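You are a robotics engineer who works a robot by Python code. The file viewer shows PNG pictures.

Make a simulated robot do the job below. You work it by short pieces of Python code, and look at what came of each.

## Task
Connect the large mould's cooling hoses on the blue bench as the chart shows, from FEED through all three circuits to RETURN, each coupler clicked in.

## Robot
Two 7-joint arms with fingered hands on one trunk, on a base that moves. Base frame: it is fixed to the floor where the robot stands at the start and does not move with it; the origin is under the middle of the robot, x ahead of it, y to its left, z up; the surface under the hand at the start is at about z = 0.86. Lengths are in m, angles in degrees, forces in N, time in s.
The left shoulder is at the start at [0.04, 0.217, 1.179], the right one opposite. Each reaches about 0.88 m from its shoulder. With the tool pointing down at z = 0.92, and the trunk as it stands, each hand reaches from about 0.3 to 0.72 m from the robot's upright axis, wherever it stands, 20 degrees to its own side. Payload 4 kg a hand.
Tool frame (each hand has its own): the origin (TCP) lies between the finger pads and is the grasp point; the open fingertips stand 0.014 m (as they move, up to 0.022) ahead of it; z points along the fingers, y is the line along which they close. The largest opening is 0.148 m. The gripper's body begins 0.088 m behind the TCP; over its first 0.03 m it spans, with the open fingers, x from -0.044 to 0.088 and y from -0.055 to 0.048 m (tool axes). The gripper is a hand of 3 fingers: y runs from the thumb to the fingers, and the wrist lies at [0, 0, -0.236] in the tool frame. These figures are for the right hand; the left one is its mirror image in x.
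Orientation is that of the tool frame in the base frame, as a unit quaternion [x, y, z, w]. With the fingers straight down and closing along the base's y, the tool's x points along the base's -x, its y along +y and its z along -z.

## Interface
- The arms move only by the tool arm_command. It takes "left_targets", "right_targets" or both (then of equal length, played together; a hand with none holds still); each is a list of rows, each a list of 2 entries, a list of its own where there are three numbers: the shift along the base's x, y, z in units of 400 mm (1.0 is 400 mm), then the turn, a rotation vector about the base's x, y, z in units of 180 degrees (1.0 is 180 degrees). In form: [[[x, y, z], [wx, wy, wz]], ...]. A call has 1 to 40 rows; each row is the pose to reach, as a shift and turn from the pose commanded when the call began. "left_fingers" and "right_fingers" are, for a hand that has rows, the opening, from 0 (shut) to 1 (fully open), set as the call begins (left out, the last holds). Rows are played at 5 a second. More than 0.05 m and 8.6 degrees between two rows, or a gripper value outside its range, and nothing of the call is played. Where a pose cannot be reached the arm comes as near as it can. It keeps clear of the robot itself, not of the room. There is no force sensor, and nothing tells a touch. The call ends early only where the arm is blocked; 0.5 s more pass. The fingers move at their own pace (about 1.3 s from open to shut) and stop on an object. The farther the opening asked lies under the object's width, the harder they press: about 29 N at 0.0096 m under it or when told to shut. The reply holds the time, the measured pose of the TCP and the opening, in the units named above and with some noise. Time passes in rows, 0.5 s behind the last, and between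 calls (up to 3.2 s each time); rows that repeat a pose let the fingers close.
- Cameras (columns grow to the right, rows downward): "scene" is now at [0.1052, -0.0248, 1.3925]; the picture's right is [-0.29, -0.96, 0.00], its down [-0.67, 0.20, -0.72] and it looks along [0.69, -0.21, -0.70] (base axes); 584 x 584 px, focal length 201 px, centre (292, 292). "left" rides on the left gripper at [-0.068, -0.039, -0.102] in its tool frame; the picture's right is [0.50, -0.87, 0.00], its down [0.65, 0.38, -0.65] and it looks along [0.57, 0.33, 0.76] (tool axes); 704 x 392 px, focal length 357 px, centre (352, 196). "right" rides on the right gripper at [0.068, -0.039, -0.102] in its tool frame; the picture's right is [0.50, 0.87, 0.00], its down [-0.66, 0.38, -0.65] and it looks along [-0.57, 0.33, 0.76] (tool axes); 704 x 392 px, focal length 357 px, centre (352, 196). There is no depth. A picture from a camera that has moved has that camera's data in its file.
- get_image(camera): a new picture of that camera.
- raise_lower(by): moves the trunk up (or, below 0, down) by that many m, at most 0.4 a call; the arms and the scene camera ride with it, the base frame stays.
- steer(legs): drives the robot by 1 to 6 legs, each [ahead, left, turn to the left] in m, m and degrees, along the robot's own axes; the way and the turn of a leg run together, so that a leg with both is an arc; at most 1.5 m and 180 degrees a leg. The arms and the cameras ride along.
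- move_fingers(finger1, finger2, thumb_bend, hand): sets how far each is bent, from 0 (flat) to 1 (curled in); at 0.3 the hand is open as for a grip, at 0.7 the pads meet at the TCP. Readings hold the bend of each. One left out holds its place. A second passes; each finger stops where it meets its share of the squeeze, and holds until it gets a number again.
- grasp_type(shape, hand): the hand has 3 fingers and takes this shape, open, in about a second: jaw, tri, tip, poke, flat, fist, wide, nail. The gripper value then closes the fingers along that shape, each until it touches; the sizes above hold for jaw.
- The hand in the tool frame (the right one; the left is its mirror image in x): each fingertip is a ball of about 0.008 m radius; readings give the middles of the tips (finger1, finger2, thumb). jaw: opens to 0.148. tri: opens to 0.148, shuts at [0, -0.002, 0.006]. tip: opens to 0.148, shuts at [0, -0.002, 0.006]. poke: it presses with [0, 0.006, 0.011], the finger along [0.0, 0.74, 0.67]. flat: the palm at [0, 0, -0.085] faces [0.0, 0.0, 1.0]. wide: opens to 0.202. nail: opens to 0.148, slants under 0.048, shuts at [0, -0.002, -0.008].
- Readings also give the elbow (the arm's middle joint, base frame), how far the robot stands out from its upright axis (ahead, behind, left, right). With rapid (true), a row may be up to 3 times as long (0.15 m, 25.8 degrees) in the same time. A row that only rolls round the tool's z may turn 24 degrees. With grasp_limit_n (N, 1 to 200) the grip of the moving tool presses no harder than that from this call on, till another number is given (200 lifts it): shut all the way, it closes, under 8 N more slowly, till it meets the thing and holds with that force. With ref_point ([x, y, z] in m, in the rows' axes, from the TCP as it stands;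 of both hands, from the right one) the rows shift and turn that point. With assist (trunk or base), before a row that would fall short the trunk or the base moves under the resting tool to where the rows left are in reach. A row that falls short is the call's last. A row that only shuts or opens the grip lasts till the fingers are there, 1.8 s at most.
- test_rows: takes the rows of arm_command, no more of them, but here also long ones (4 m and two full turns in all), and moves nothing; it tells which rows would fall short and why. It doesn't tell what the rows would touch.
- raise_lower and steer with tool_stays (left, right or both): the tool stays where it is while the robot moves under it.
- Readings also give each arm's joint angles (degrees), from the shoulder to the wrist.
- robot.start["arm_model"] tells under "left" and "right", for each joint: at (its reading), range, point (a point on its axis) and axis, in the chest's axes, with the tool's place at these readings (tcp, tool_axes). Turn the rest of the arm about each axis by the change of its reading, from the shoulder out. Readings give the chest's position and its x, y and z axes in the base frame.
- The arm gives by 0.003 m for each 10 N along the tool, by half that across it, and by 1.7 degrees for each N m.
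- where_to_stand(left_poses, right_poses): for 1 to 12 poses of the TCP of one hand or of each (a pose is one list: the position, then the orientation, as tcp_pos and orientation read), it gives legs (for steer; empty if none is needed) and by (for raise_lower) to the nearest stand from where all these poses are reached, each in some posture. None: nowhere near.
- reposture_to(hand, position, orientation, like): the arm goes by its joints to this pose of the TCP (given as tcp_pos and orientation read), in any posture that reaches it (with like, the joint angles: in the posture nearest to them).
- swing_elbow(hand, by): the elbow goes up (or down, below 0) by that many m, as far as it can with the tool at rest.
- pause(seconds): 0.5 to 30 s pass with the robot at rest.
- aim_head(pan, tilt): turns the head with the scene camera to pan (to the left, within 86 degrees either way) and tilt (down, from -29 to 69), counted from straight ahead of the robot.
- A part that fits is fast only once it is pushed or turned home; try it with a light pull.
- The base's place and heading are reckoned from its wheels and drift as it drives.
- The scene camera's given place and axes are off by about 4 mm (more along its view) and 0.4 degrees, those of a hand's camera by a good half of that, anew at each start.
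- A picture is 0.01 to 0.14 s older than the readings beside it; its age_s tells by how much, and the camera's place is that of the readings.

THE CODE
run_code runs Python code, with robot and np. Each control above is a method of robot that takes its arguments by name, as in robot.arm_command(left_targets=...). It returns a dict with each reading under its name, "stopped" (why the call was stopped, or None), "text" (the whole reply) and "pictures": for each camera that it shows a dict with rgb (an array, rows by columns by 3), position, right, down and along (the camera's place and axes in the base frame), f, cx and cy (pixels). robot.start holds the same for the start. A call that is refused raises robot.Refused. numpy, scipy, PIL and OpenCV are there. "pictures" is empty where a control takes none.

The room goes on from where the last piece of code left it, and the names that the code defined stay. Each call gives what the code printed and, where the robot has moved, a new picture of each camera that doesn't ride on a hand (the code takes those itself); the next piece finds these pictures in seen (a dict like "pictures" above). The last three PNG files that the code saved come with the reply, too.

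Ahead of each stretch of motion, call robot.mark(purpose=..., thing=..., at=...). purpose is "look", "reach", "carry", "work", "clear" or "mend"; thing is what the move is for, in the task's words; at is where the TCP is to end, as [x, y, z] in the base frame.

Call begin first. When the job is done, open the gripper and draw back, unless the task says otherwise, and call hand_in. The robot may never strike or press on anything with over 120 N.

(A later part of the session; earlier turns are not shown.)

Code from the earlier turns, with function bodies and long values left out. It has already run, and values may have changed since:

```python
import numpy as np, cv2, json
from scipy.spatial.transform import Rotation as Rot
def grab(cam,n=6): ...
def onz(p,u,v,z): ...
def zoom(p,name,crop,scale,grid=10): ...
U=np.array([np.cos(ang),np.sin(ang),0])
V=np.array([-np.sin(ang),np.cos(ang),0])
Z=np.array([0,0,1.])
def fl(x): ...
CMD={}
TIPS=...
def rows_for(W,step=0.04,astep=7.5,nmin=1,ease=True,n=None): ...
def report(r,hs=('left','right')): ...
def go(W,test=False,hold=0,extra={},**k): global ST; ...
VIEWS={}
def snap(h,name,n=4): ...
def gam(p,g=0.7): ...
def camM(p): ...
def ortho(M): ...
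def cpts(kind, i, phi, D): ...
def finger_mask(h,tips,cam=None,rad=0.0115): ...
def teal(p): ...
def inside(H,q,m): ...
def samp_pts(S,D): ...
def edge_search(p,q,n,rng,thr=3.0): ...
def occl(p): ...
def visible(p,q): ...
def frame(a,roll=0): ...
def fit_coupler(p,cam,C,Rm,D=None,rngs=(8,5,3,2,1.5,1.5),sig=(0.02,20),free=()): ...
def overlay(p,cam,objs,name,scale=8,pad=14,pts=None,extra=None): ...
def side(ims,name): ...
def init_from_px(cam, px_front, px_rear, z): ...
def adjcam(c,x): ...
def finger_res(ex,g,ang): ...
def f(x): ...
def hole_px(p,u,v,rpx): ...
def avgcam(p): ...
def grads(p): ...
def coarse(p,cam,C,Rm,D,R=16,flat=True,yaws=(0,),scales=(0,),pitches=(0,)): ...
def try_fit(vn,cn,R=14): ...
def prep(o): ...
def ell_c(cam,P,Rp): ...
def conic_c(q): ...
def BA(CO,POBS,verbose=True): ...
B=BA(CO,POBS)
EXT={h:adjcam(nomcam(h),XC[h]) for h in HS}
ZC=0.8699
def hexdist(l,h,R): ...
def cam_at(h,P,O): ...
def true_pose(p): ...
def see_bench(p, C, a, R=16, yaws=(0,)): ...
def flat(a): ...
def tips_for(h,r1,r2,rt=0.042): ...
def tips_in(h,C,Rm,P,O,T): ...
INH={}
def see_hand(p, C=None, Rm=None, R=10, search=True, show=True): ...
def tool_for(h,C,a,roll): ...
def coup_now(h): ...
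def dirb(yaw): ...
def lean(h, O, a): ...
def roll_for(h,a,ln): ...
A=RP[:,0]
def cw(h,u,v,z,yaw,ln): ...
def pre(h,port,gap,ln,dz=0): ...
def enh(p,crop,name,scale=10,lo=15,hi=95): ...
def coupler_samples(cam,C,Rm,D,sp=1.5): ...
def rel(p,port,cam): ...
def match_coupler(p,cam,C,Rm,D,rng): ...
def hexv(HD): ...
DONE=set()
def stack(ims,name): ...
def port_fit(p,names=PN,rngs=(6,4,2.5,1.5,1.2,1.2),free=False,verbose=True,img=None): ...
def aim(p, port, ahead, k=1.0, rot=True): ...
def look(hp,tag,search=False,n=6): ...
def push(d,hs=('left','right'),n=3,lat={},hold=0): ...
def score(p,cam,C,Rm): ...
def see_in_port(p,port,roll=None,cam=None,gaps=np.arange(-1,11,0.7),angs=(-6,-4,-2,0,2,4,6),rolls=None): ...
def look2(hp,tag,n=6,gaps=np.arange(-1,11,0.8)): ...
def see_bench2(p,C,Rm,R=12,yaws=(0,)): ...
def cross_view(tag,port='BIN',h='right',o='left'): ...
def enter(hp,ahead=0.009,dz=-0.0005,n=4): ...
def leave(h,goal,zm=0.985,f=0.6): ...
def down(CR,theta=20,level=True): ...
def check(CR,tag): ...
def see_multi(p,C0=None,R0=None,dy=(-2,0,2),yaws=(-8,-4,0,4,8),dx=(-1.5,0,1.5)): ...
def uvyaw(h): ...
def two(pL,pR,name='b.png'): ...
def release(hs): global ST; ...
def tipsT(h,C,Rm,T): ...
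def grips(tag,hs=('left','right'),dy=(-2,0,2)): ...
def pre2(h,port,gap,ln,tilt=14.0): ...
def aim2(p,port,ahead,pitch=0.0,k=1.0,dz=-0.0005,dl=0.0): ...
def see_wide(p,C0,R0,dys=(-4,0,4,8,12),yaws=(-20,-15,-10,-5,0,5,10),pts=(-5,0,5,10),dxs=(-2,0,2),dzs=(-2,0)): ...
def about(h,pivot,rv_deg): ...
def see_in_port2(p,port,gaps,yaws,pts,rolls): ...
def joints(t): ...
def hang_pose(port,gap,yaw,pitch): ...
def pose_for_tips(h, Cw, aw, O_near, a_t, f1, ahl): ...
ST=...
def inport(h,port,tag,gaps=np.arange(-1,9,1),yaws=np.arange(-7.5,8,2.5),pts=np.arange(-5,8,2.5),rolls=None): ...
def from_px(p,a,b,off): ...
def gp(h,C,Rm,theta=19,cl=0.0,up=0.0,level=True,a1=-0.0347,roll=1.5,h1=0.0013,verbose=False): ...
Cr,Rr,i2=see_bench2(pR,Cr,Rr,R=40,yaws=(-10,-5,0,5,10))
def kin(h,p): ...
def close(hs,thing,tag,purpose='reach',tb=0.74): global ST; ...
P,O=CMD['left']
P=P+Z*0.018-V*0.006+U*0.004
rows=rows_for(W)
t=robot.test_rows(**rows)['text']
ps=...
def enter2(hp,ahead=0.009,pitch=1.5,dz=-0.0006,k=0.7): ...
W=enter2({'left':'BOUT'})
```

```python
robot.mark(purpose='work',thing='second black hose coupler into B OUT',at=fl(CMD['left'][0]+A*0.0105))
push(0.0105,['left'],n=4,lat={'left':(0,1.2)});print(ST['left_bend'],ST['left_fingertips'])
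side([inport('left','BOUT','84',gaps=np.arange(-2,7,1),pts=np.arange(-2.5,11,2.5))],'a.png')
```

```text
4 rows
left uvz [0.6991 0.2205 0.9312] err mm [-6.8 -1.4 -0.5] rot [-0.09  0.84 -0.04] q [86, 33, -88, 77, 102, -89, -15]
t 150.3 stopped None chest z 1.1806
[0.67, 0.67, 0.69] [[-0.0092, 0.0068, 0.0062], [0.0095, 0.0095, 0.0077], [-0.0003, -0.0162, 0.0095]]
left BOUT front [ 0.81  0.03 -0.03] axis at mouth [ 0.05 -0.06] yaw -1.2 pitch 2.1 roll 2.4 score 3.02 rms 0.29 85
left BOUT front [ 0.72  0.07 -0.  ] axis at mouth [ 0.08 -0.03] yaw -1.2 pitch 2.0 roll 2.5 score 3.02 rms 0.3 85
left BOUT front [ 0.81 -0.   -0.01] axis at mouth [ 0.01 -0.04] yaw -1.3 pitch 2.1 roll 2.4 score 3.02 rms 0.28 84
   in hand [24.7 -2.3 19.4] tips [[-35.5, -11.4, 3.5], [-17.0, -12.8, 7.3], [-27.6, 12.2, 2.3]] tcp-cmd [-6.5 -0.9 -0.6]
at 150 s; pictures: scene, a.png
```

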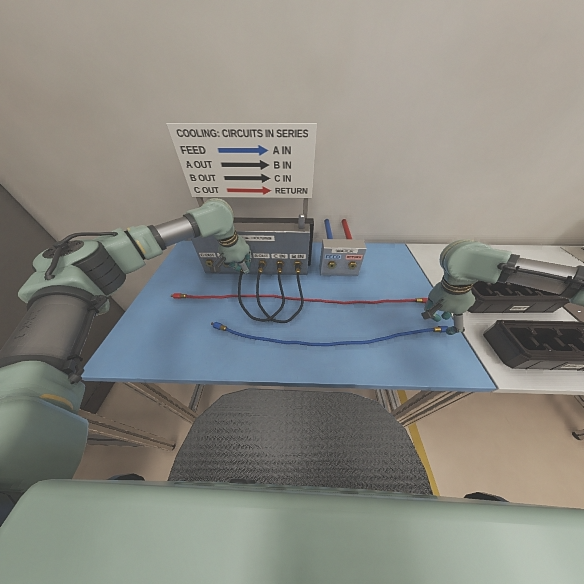

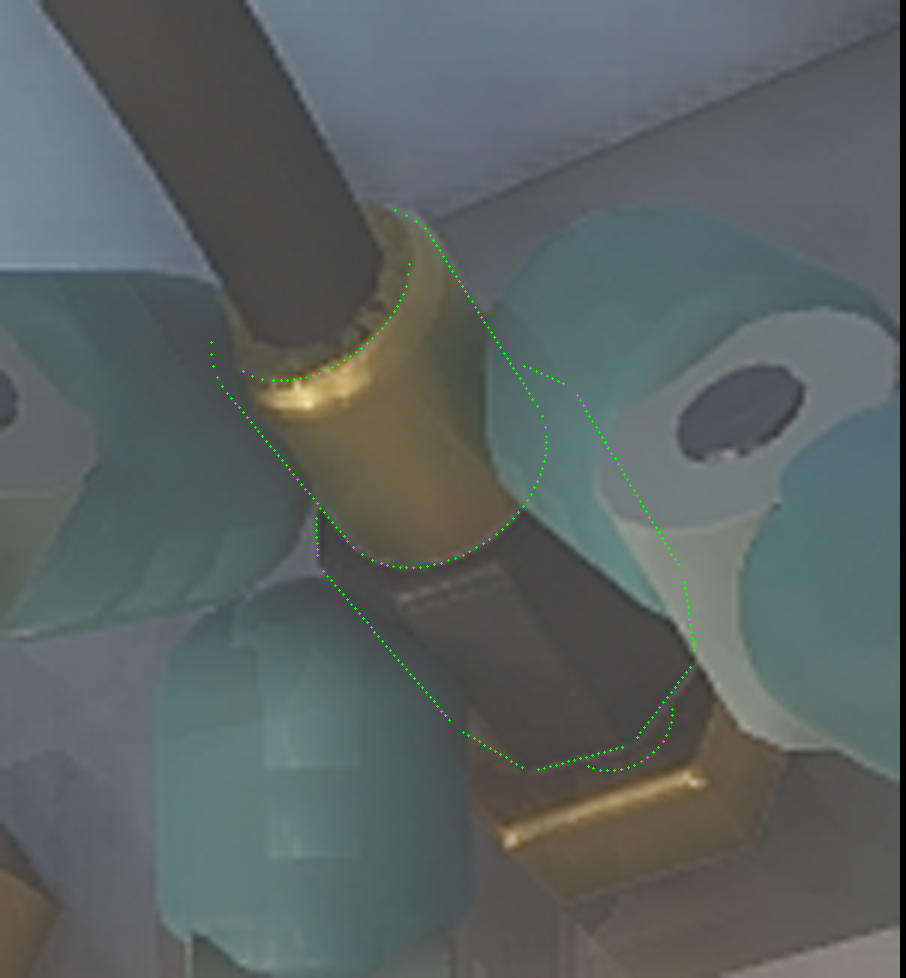

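```python
robot.mark(purpose='work',thing='light pull on the coupler at B OUT',at=fl(CMD['left'][0]-A*0.011))
push(-0.011,['left'],n=3);print(ST['left_bend'],ST['left_fingertips'])
side([inport('left','BOUT','85',gaps=np.arange(-2,7,1))],'a.png')
pS=grab('scene',10);zoom(pS,'b.png',(165,280,245,345),14,5)
```

```text
3 rows
left uvz [0.6981 0.2206 0.9322] err mm [ 3.2 -1.4  0.5] rot [ 0.02  0.26 -0.14] q [86, 34, -88, 80, 101, -89, -13]
t 151.4 stopped None chest z 1.1805
[0.7, 0.66, 0.69] [[-0.0073, 0.0061, 0.0049], [0.0104, 0.0098, 0.0066], [-0.0003, -0.0162, 0.0095]]
left BOUT front [0.42 0.45 0.18] axis at mouth [0.45 0.17] yaw 0.4 pitch 1.4 roll 2.3 score 2.85 rms 0.4 76
left BOUT front [0.43 0.22 0.14] axis at mouth [0.22 0.13] yaw 0.0 pitch 1.3 roll 1.3 score 2.85 rms 0.34 76
left BOUT front [ 1.06  0.07 -0.19] axis at mouth [ 0.06 -0.22] yaw 0.3 pitch 1.6 roll 1.2 score 2.87 rms 0.3 70
   in hand [25.9 -3.3 20.6] tips [[-36.1, -10.5, 5.3], [-18.5, -13.6, 9.0], [-28.8, 12.0, 2.8]] tcp-cmd [ 3.1 -1.7 -0.3]
at 151 s; pictures: scene, a.png, b.png
```

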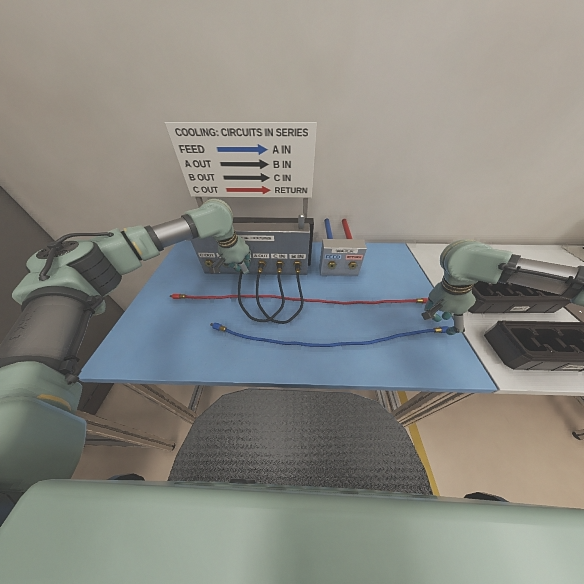

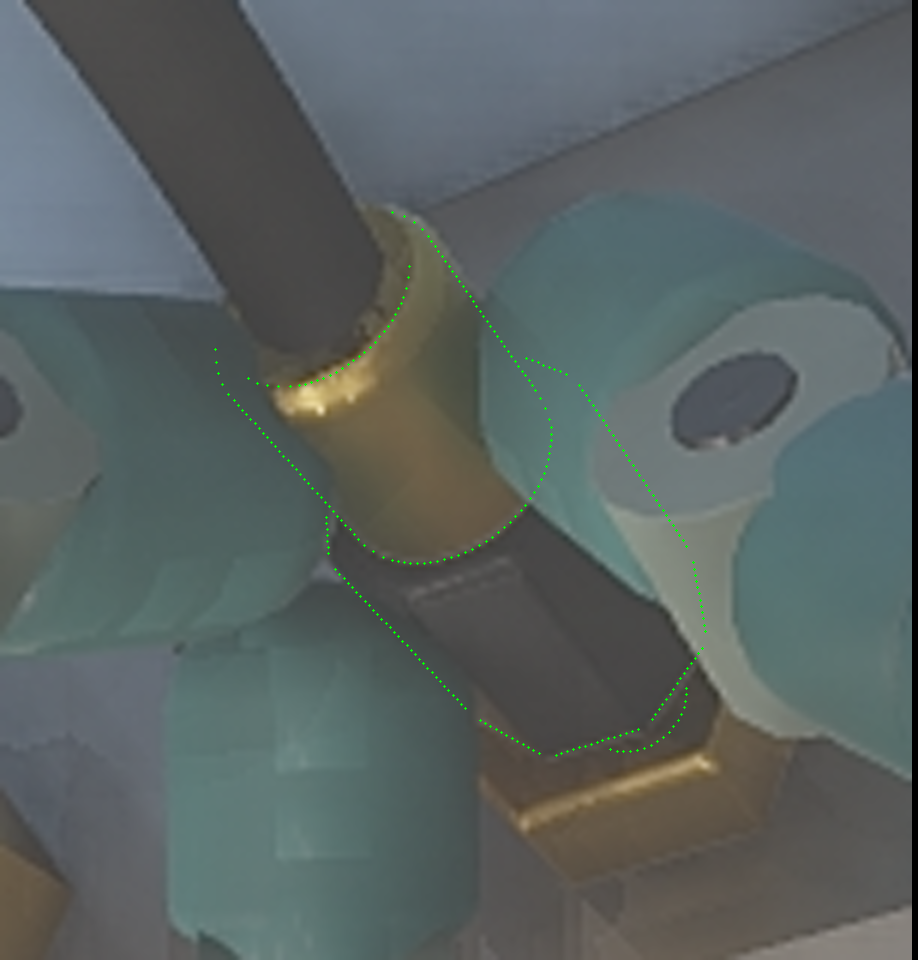

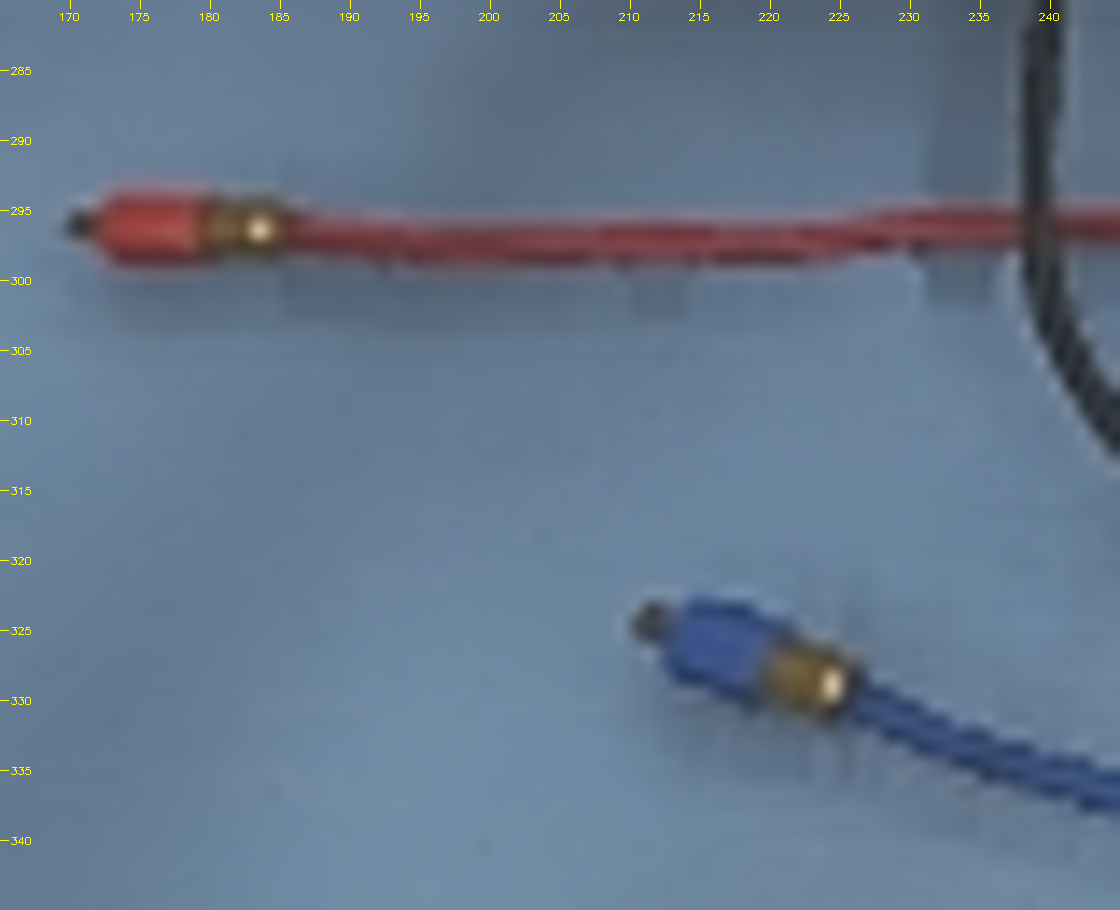

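```python
off=B['cs']['redL'][0]-onz(pS,172.7,296.2,ZC)
Cl,Rl=from_px(pS,(213.3,325.2),(225.7,329.3),off)
robot.mark(purpose='clear',thing='second black hose coupler at B OUT',at=fl(CMD['left'][0]))
release(['left']);DONE.add('BOUT')
GP=dict(theta=18.5,a1=-0.0337,roll=1.0,h1=0.001)
WL=leave('left',gp('left',Cl,Rl,cl=0.004,up=0.022,**GP),zm=0.965)
rows=rows_for({'left':WL});t=robot.test_rows(**rows)['text'];print(t)
if 'every row is in reach' in t:
    robot.mark(purpose='reach',thing='blue hose, left coupler',at=fl(WL[-1][0]))
    go({'left':WL});print(ST['left_bend'],ST['left_fingertips'],ST['right_fingertips'])
    pL=snap('left','L86',6);pR=snap('right','R86',6);two(pL,pR)
    Cl,Rl,i1=see_bench2(pL,Cl,Rl,R=30,yaws=(-10,-5,0,5,10))
    Cr,Rr,i2=see_bench2(pR,Cr,Rr,R=10,yaws=(0,))
    side([i1,i2],'a.png');print(np.degrees(np.arcsin(Rl[2,1])),np.degrees(np.arcsin(Rr[2,1])))
```

```text
[0.4912 0.2789 0.8699] len 0.0444 yaw 71.9
left [0.68, 0.66, 0.52] [[-0.0095, 0.0075, 0.0069], [0.0115, 0.0087, 0.007], [0.0001, -0.046, 0.0085]] None
left uvz [0.6957 0.2213 0.9321] err mm [ 0.8 -0.6  0.4] rot [-0.11  0.24 -0.04] q [86, 34, -88, 80, 101, -88, -13]
t 152.9 stopped None chest z 1.1796
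every row is in reach
left fingertips at the last pose, as now bent (base frame): [[0.548, 0.091, 0.892], [0.56, 0.106, 0.898], [0.509, 0.128, 0.892]]
18 rows
left uvz [0.4951 0.2467 0.9007] err mm [-1.4 -0.4 -0.2] rot [-0.03 -0.28 -0.23] q [102, 36, -117, 118, 111, -101, 97]
t 157.8 stopped None chest z 1.1795
[0.69, 0.68, 0.53] [[-0.0091, 0.005, 0.006], [0.0101, 0.0053, 0.005], [-0.0003, -0.0392, 0.0061]] [[0.0096, 0.005, 0.0052], [-0.0106, 0.0056, 0.006], [-0.0002, -0.039, 0.0055]]
left coupler [0.4939 0.2804 0.8687] axis [0.337  0.9414 0.016 ] n 196 rms 0.21 track mm [-1.1 -0.4  0.8] tips [[-36.7, -19.0, 24.3], [-18.7, -18.6, 31.1], [-29.7, 25.5, 25.8]]
right coupler [ 0.4992 -0.4342  0.8705] axis [ 0.1115 -0.9937  0.0096] n 202 rms 0.28 track mm [ 1.   1.4 -0.7] tips [[-30.1, -22.4, 27.1], [-10.7, -21.9, 32.8], [-22.8, 22.1, 28.6]]
-0.9255268568486066 0.6918567334314325
at 158 s; pictures: scene, b.png, a.png
```

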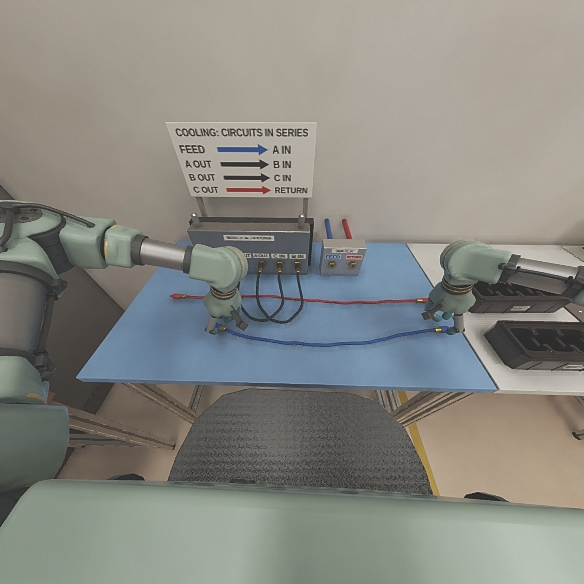

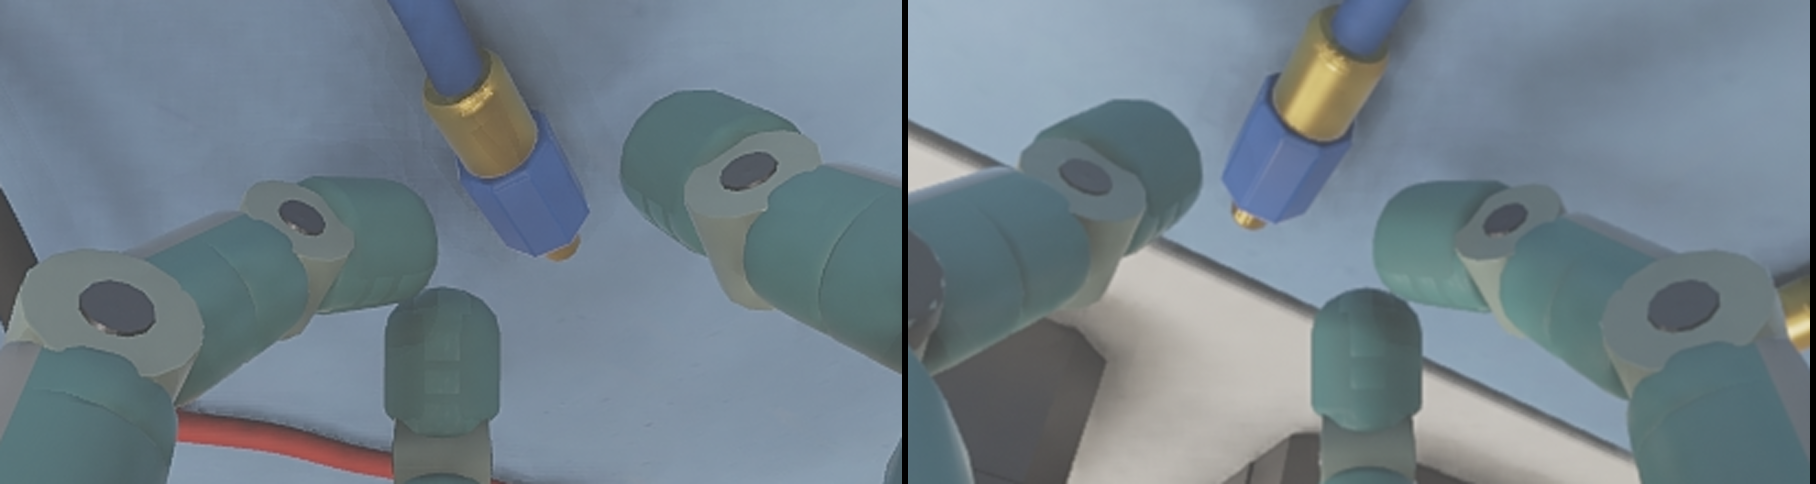

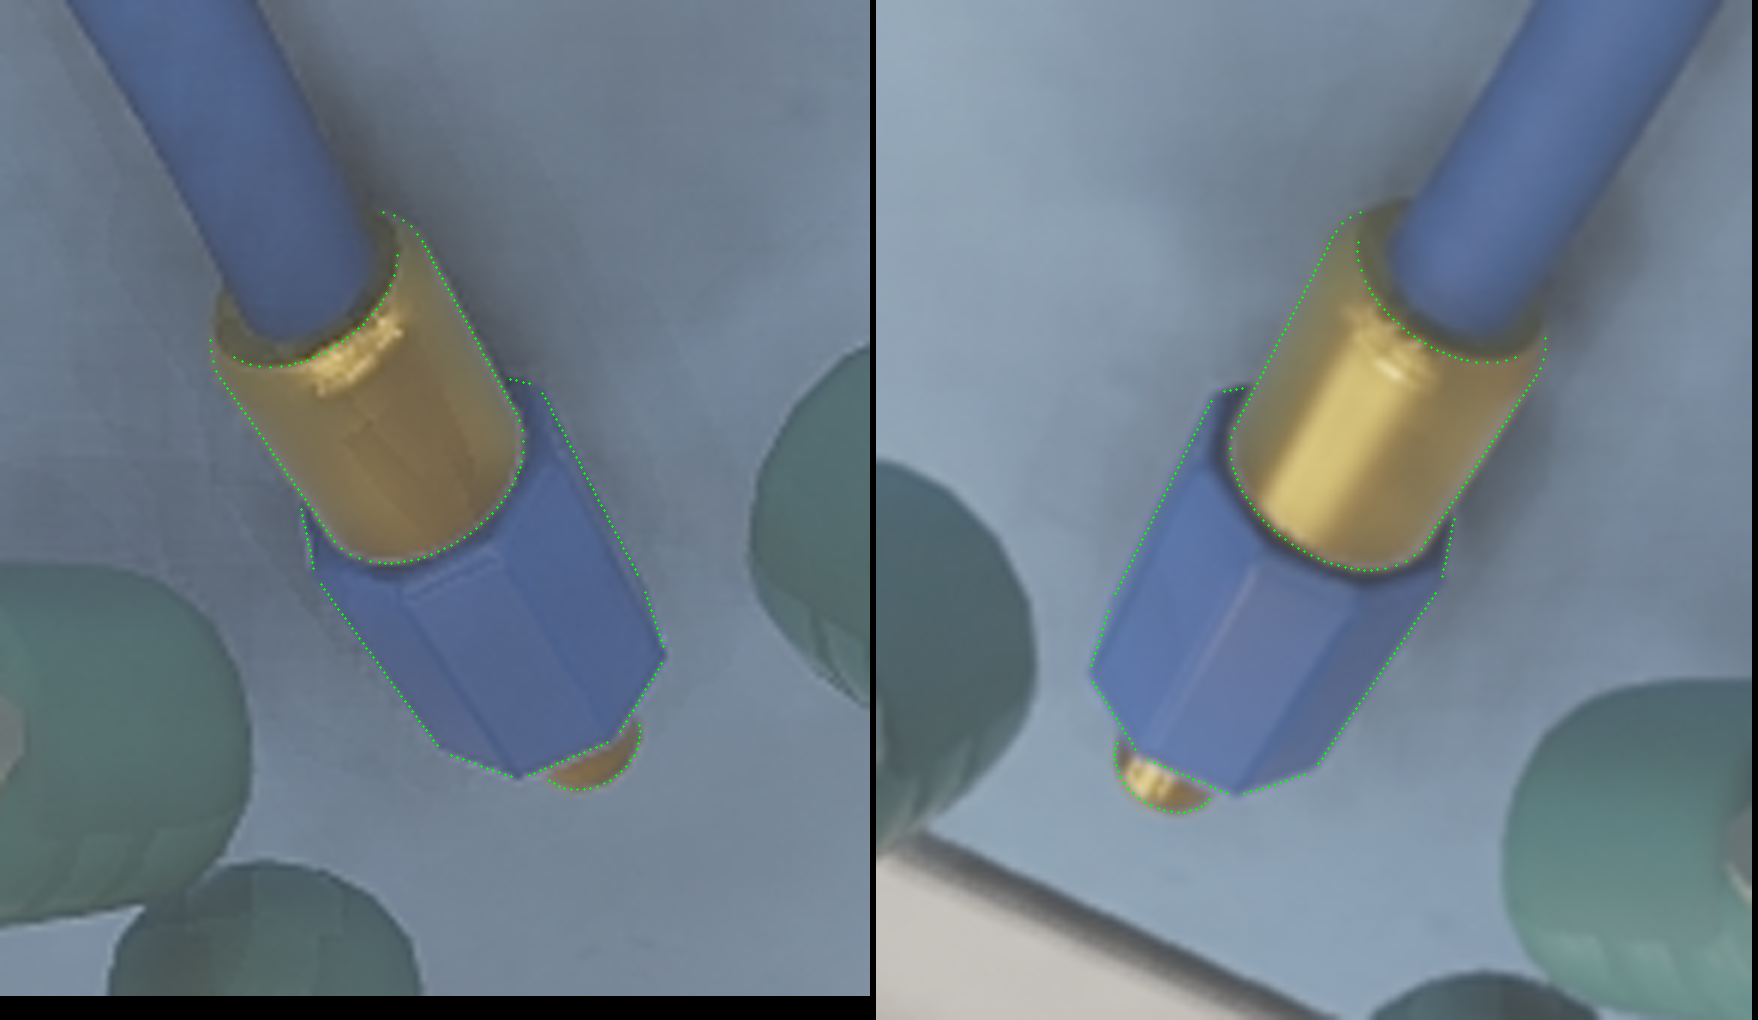

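```python
def settle(p,C):
    t=true_pose(p)[0]-p['cmd'][0];C=C+0.5*t;C[2]=0.8696;return C
CR={'left':(settle(pL,Cl),Rl),'right':(settle(pR,Cr),Rr)}
def down(CR): return {h:[gp(h,C,Rm,cl=0.003,up=0.007,**GP),gp(h,C,Rm,cl=0.0007,**GP)] for h,(C,Rm) in CR.items()}
W=down(CR)
robot.mark(purpose='reach',thing='blue hose, both couplers',at=fl(W['right'][-1][0]))
go(W,nmin=4)
CR=check(CR,'87')
for h in CR: kin(h,VIEWS[h[0].upper()+'87']);print(tipsT(h,*INH[h],TIPS[h]))
```

```text
4 rows
left uvz [0.4942 0.2482 0.8795] err mm [-0.3 -1.1  0.9] rot [-0.11 -0.22 -0.07] q [98, 36, -117, 118, 107, -100, 96]
right uvz [ 0.5071 -0.4044  0.8785] err mm [-0.9 -0.6 -0.1] rot [0.02 0.09 0.01] q [93, 60, -108, 106, 104, -103, 75]
t 159.2 stopped None chest z 1.1796
left coupler [0.4929 0.2801 0.8698] axis [0.338  0.9411 0.0104] n 196 rms 0.28 track mm [-0.3 -0.8  0.4] tips [[-35.1, -17.2, 0.6], [-17.1, -17.2, 7.5], [-27.0, 27.1, 2.3]]
right coupler [ 0.4995 -0.4327  0.8699] axis [ 0.1113 -0.9937  0.0113] n 183 rms 0.25 track mm [ 0.1 -0.6 -0.6] tips [[-35.2, -16.8, 1.2], [-15.7, -17.2, 6.6], [-26.1, 27.3, 3.0]]
left nominal tips above axis (kinematics) [1.2 6.7 2.5]
[[-33.4, -16.5, 0.8], [-16.9, -17.8, 6.2], [-26.8, 26.8, 3.0]]
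right nominal tips above axis (kinematics) [0.1 5.6 1.6]
[[-32.8, -16.1, 0.8], [-16.3, -17.4, 6.1], [-26.2, 27.2, 2.9]]
at 159 s; pictures: scene, a.png
```

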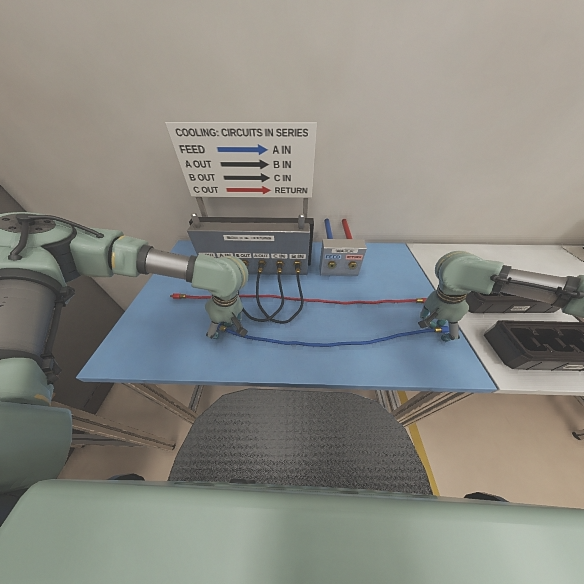

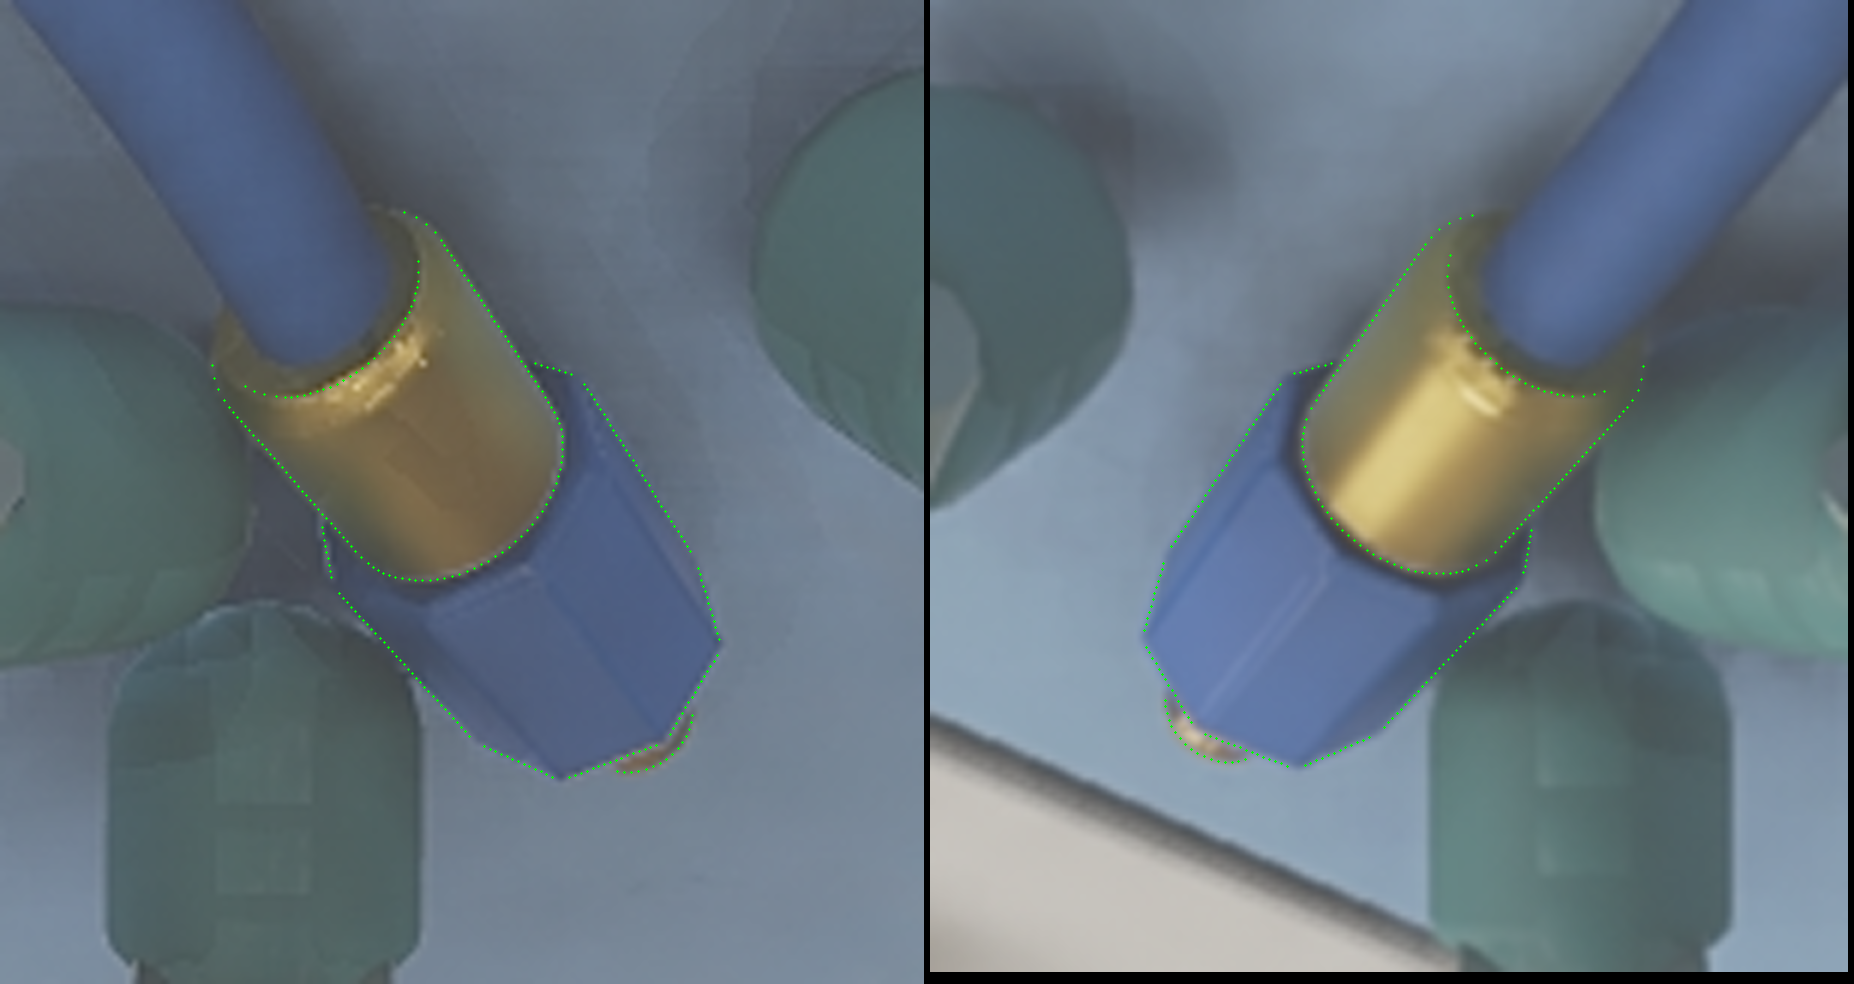

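```python
close(['left','right'],'blue hose couplers','88')
```

```text
left [0.67, 0.66, 0.69] [[-0.0077, 0.0089, 0.0068], [0.0109, 0.0096, 0.0074], [0.0005, -0.0158, 0.0086]] None
right [0.67, 0.66, 0.69] [[0.0093, 0.0106, 0.0075], [-0.0111, 0.0121, 0.007], [-0.0006, -0.0144, 0.0084]] None
left uvz [0.4964 0.2482 0.8805] err mm [ 1.8 -1.1  1.9] rot [-0.03 -0.3  -0.07] q [99, 36, -117, 118, 107, -100, 96]
right uvz [ 0.5075 -0.4033  0.8788] err mm [-0.5  0.4  0.2] rot [-0.1  -0.1   0.03] q [93, 60, -108, 106, 104, -103, 75]
t 161.8 stopped None chest z 1.1806
left in hand [34.12 -0.73 29.95] axis [0.9688 0.074  0.2365] | world yaw 66.6 pitch 4.9 roll -4.3 n 95 rms 0.54
    tips [[-44.9, -12.3, 11.7], [-27.1, -13.3, 15.7], [-38.6, 11.7, 12.4]] [0.68, 0.66, 0.69]
    tool-frame tips [[-44.9, -11.4, 12.6], [-27.1, -12.1, 16.6], [-38.6, 12.6, 11.4]] [[-0.0073, 0.0075, 0.0071], [0.0109, 0.0096, 0.0074], [0.0004, -0.0159, 0.0097]]
right in hand [-23.84  -0.51  16.91] axis [-0.9487  0.0388  0.3137] | world yaw -81.8 pitch 0.3 roll -8.8 n 99 rms 0.32
    tips [[-34.0, -12.5, 0.7], [-14.7, -12.1, 7.6], [-25.3, 12.9, -1.5]] [0.67, 0.66, 0.69]
    tool-frame tips [[-34.0, -12.5, -1.3], [-14.7, -13.1, 5.6], [-25.3, 12.9, 0.6]] [[0.0093, 0.0106, 0.0075], [-0.0111, 0.0121, 0.007], [-0.0006, -0.0144, 0.0084]]
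at 162 s; pictures: scene, a.png
```

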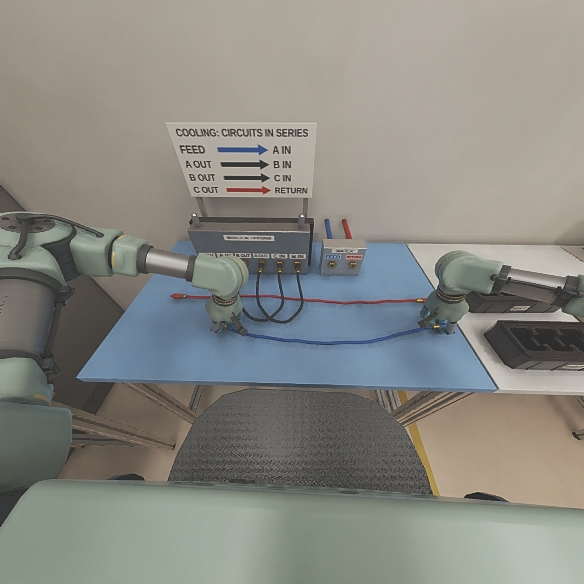

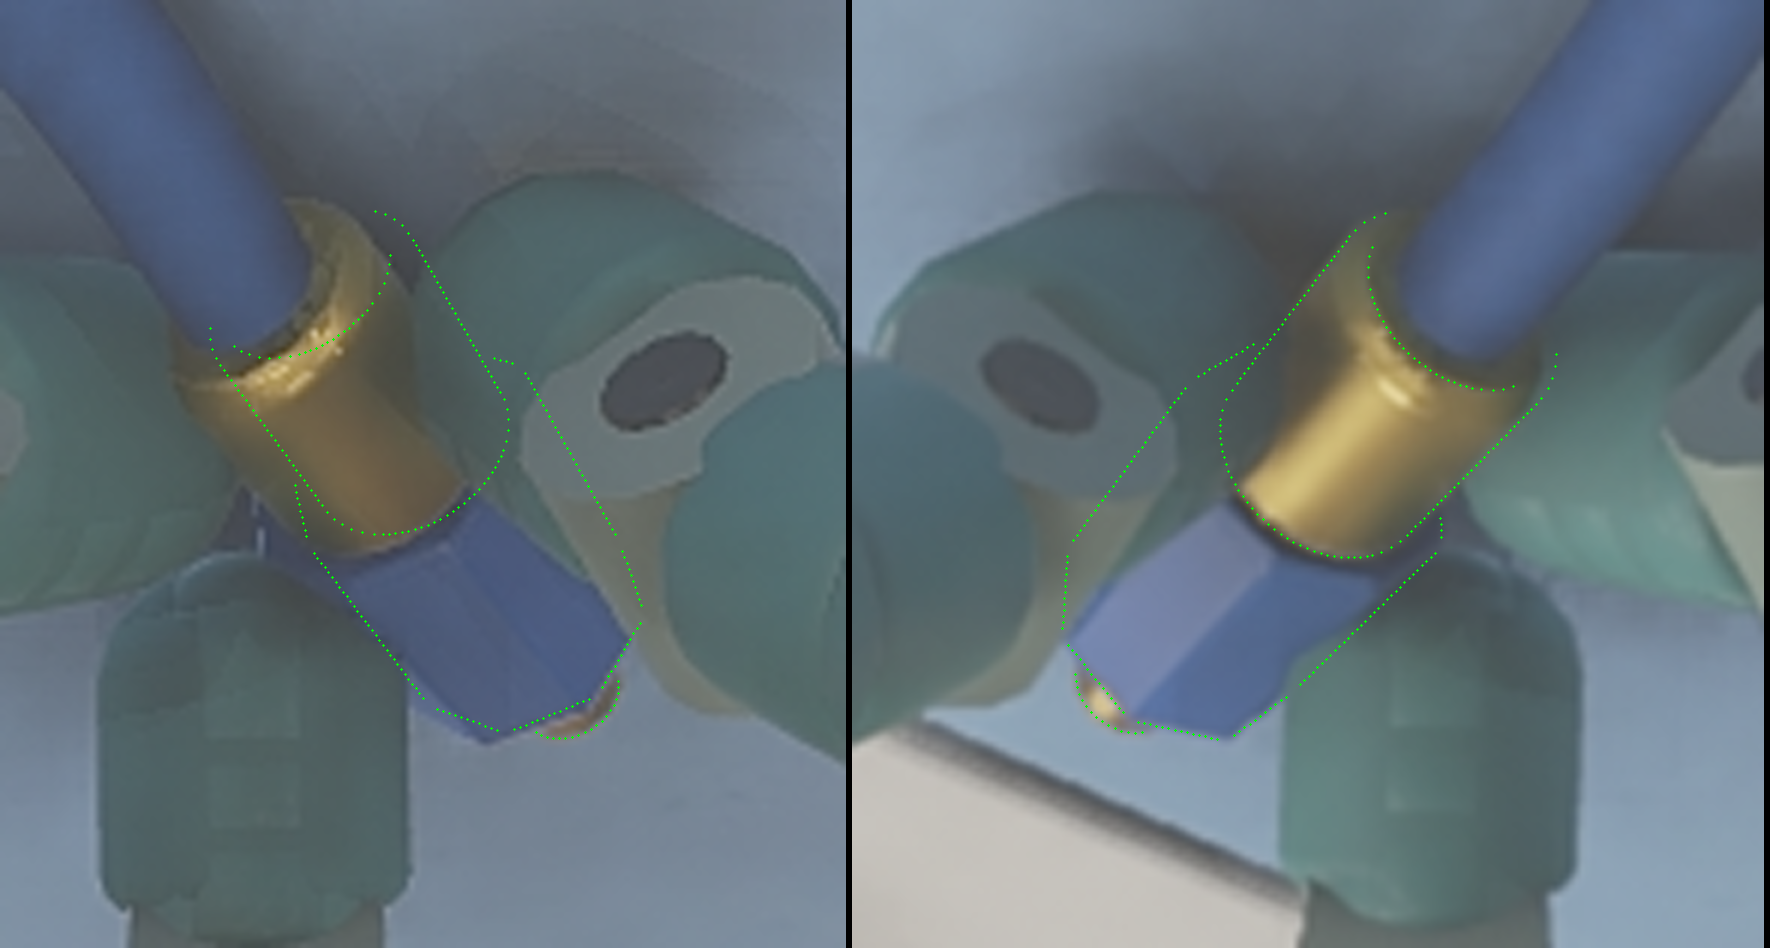

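```python
INH['left']=VIEWS['L80']['inh']
W={'left':[(CMD['left'][0]+Z*0.02-V*0.003+U*0.005,CMD['left'][1])],'right':[(CMD['right'][0]+Z*0.02+V*0.01+U*0.004,CMD['right'][1])]}
robot.mark(purpose='carry',thing='blue hose to A IN and FEED',at=fl(W['right'][-1][0]))
go(W,nmin=3)
def see_multi(p,C0=None,R0=None,dy=(-2,0,2),yaws=(-8,-4,0,4,8),dx=(-1.5,0,1.5)):
    h=p['cam'];cam=EXT[h]
    if C0 is None: C0,R0=INH[h]
    c=[]
    for y in dy:
        for x in dx:
            for yw in yaws:
                for pt in (-4,0,4):
                    Rm=Rot.from_euler('ZY',[yw,pt],degrees=True).as_matrix()@R0
                    M=C0-0.03*R0[:,0]+np.array([x,y,0])*1e-3;C=M+0.03*Rm[:,0]
                    c.append((score(p,cam,C,Rm),C,Rm))
    c.sort(key=lambda t:-t[0]);out=[]
    for s_,C,Rm in [(0,C0,R0)]+c[:6]:
        C,Rm,D,I=fit_coupler(p,cam,C,Rm,rngs=(3,2,2,1.5,1.5),sig=(0.003,[15,8,8]))
        out.append((score(p,cam,C,Rm)-I['rms']-100*max(0,np.linalg.norm(C-C0)-0.005),C,Rm,I))
    s_,C,Rm,I=max(out,key=lambda t:t[0]);INH[h]=(C,Rm)
    return see_hand(p,search=False)
grips('89')
```

```text
3 rows
left uvz [0.5008 0.2467 0.897 ] err mm [ 1.2  0.3 -1.6] rot [-0.03 -0.15 -0.05] q [101, 36, -117, 117, 110, -101, 95]
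right uvz [ 0.5111 -0.3935  0.8992] err mm [-0.9  0.3  0.6] rot [0.12 0.03 0.02] q [96, 59, -109, 106, 108, -106, 77]
t 162.9 stopped None chest z 1.1798
left in hand [25.96 -3.21 20.87] axis [0.9488 0.0262 0.3147] | world yaw 69.2 pitch 0.2 roll 0.6 n 100 rms 0.24
    tips [[-35.6, -11.6, 3.0], [-18.2, -13.0, 8.5], [-28.1, 12.0, 2.2]] [0.68, 0.66, 0.69]
    tool-frame tips [[-35.6, -11.6, 2.7], [-18.2, -13.2, 8.2], [-28.1, 12.0, 2.5]] [[-0.0073, 0.0075, 0.0071], [0.0109, 0.0096, 0.0074], [0.0004, -0.0159, 0.0097]]
right in hand [-24.21  -0.2   17.74] axis [-0.9474  0.0495  0.3163] | world yaw -81.1 pitch 0.0 roll -9.5 n 92 rms 0.3
    tips [[-34.9, -11.6, 2.0], [-15.8, -12.0, 7.7], [-26.0, 13.0, -1.0]] [0.67, 0.66, 0.69]
    tool-frame tips [[-34.9, -11.7, -0.0], [-15.8, -13.1, 5.6], [-26.0, 12.9, 1.2]] [[0.0095, 0.0098, 0.0067], [-0.0103, 0.0122, 0.0074], [-0.0006, -0.0144, 0.0084]]
at 163 s; pictures: scene, a.png, b.png
```

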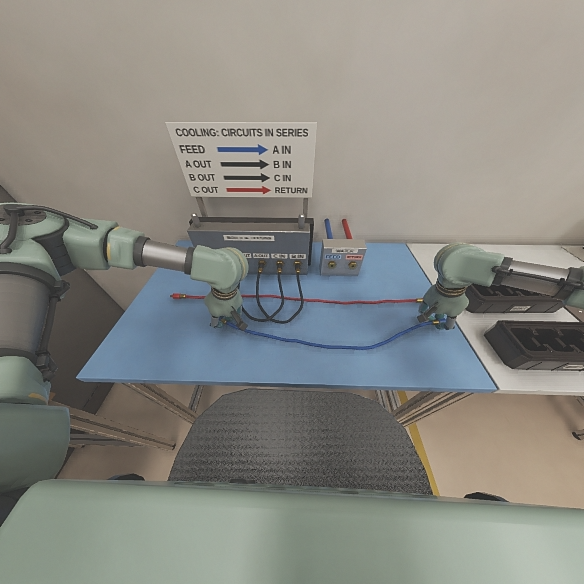

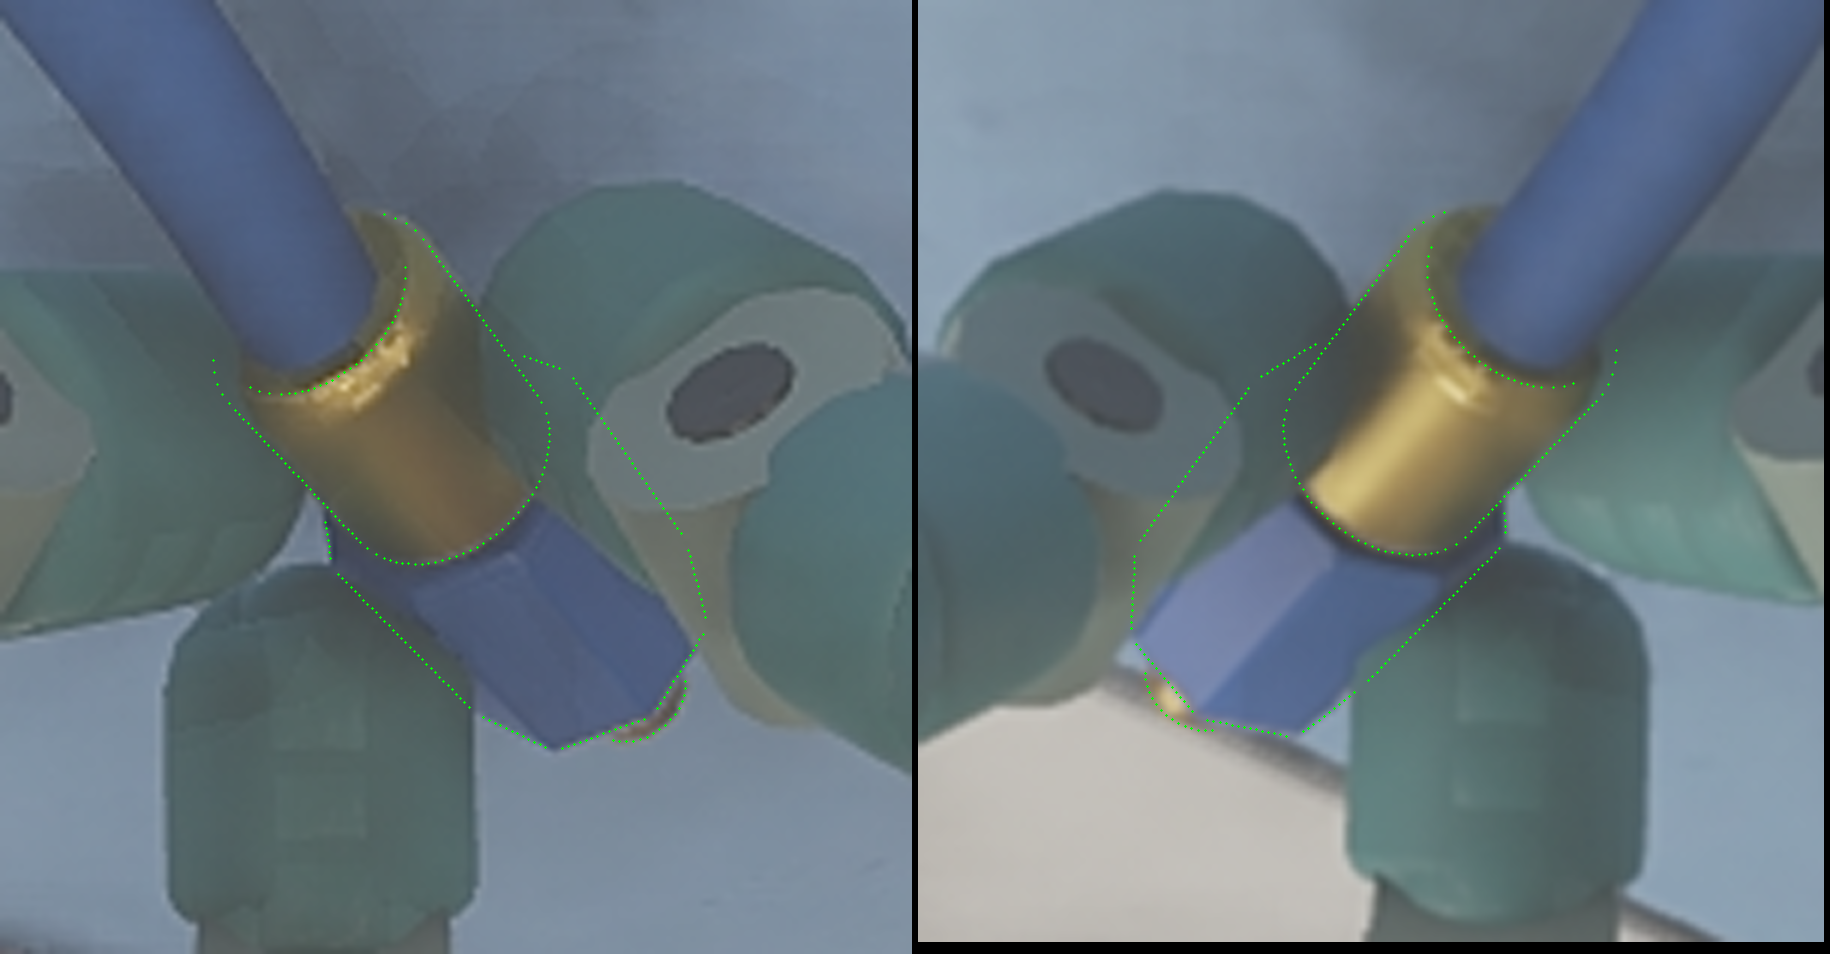

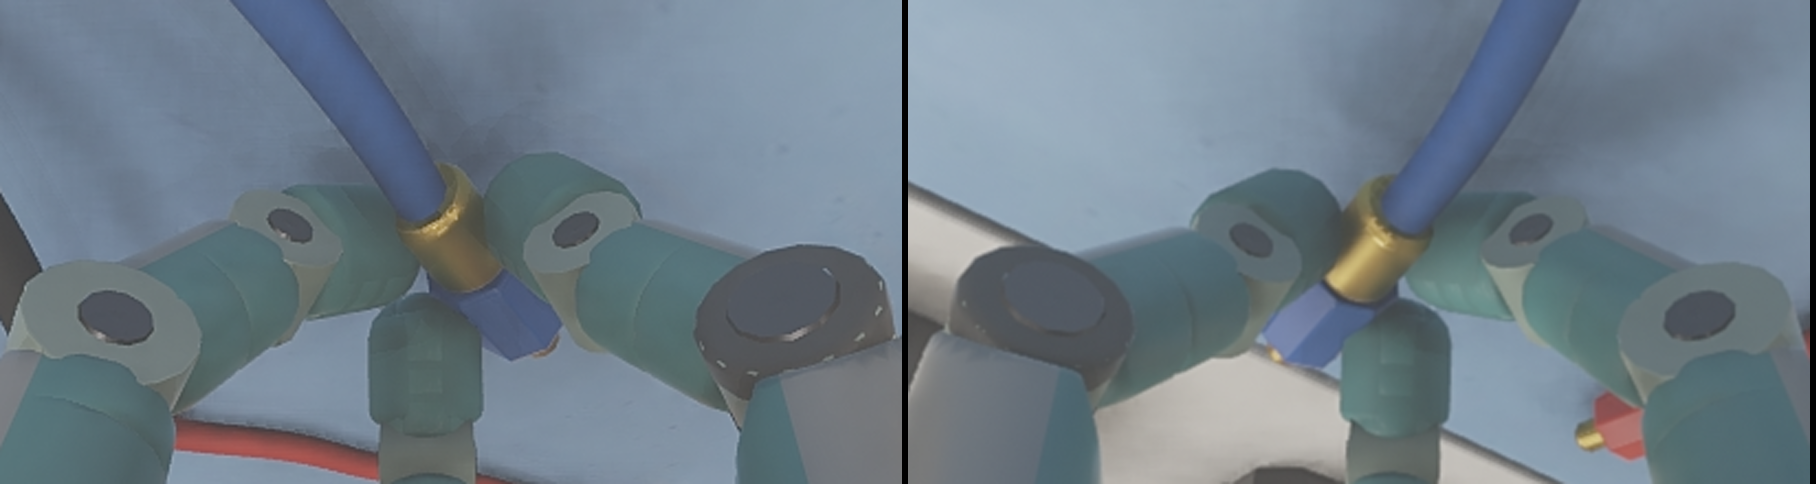

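```python
W={'left':[cw('left',.56,.29,.94,55,2),cw('left',.63,.298,.955,32,3),cw('left',.685,.293,.935,6,3),pre2('left','AIN',0.009,3,tilt=19)],
   'right':[cw('right',.565,-.375,.94,-66,2),cw('right',.635,-.275,.955,-42,3),cw('right',.685,-.15,.94,-12,3),pre2('right','FEED',0.009,3,tilt=19)]}
rows=rows_for(W,step=0.035);t=robot.test_rows(**rows)['text'];print(t)
def look3(hp,tag):
    ims=[];out={}
    for h,port in hp.items():
        p=snap(h,h[0].upper()+tag,6);ims.append(see_multi(p,dy=(-1.5,0,1.5),yaws=(-4,0,4)));print('    tool-frame tips',tipsT(h,*INH[h],ST[h+'_fingertips']));port_fit(p);p['d']=rel(p,port,p['camw'])[2];out[h]=p
    side(ims,'a.png');stack([p['pim'] for p in out.values()],'b.png');return out
if 'every row is in reach' in t:
    robot.mark(purpose='carry',thing='blue hose to A IN and FEED',at=fl(W['right'][-1][0]))
    go(W,step=0.035)
    ps=look3({'left':'AIN','right':'FEED'},'90')
```

```text
every row is in reach
left fingertips at the last pose, as now bent (base frame): [[0.722, 0.082, 0.923], [0.739, 0.076, 0.929], [0.736, 0.103, 0.921]]
right fingertips at the last pose, as now bent (base frame): [[0.624, -0.272, 0.92], [0.642, -0.276, 0.926], [0.625, -0.297, 0.92]]
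14 rows
left uvz [0.6785 0.2869 0.9304] err mm [ 2.1  0.4 -1.1] rot [-0.07  0.01  0.02] q [87, 43, -90, 85, 102, -86, -19]
right uvz [ 0.6804 -0.0992  0.9284] err mm [-0.1  1.2 -0.6] rot [-0.1  -0.02 -0.23] q [86, 25, -87, 82, 99, -92, -1]
t 167.3 stopped None chest z 1.1797
left in hand [25.84 -3.6  20.92] axis [0.9469 0.0131 0.3211] | world yaw 1.0 pitch 0.2 roll -0.3 n 93 rms 0.3
    tips [[-35.7, -11.4, 3.1], [-18.3, -13.0, 8.7], [-27.9, 12.0, 1.8]] [0.68, 0.66, 0.69]
    tool-frame tips [[-35.7, -11.6, 2.5], [-18.3, -13.4, 8.1], [-27.9, 11.9, 2.4]]
left cam shift [ 0.41  0.54  0.99  0.    0.05  0.17  0.09 -0.01  0.    0.01] {'COUT': (37, 86, 0.15), 'AIN': (27, 59, 0.12), 'BOUT': (0, 38, 0.21), 'AOUT': (0, 12, 0.27)}
left AIN nose tip (ahead,left,up) mm [-6.81  1.22 -1.09] yaw 0.7 pitch 0.2 | tcp-cmd [ 2.3  0.7 -0.9]
right in hand [-24.48  -0.37  18.14] axis [-0.9484  0.0414  0.3143] | world yaw -0.4 pitch 0.6 roll -7.7 n 90 rms 0.24
    tips [[-35.4, -11.4, 2.5], [-16.3, -11.8, 8.3], [-26.3, 13.0, -0.9]] [0.67, 0.66, 0.69]
    tool-frame tips [[-35.4, -11.6, 0.3], [-16.3, -13.2, 5.9], [-26.3, 13.0, 1.6]]
right cam shift [-0.94 -0.06  0.56 -0.06  0.01  0.    0.01  0.02 -0.04  0.42] {'BIN': (0, 27, 0.19), 'FEED': (32, 58, 0.14), 'RET': (48, 112, 0.16)}
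right FEED nose tip (ahead,left,up) mm [-7.5   0.42 -1.04] yaw -0.6 pitch 0.7 | tcp-cmd [ 1.1  0.8 -0.8]
at 167 s; pictures: scene, a.png, b.png
```

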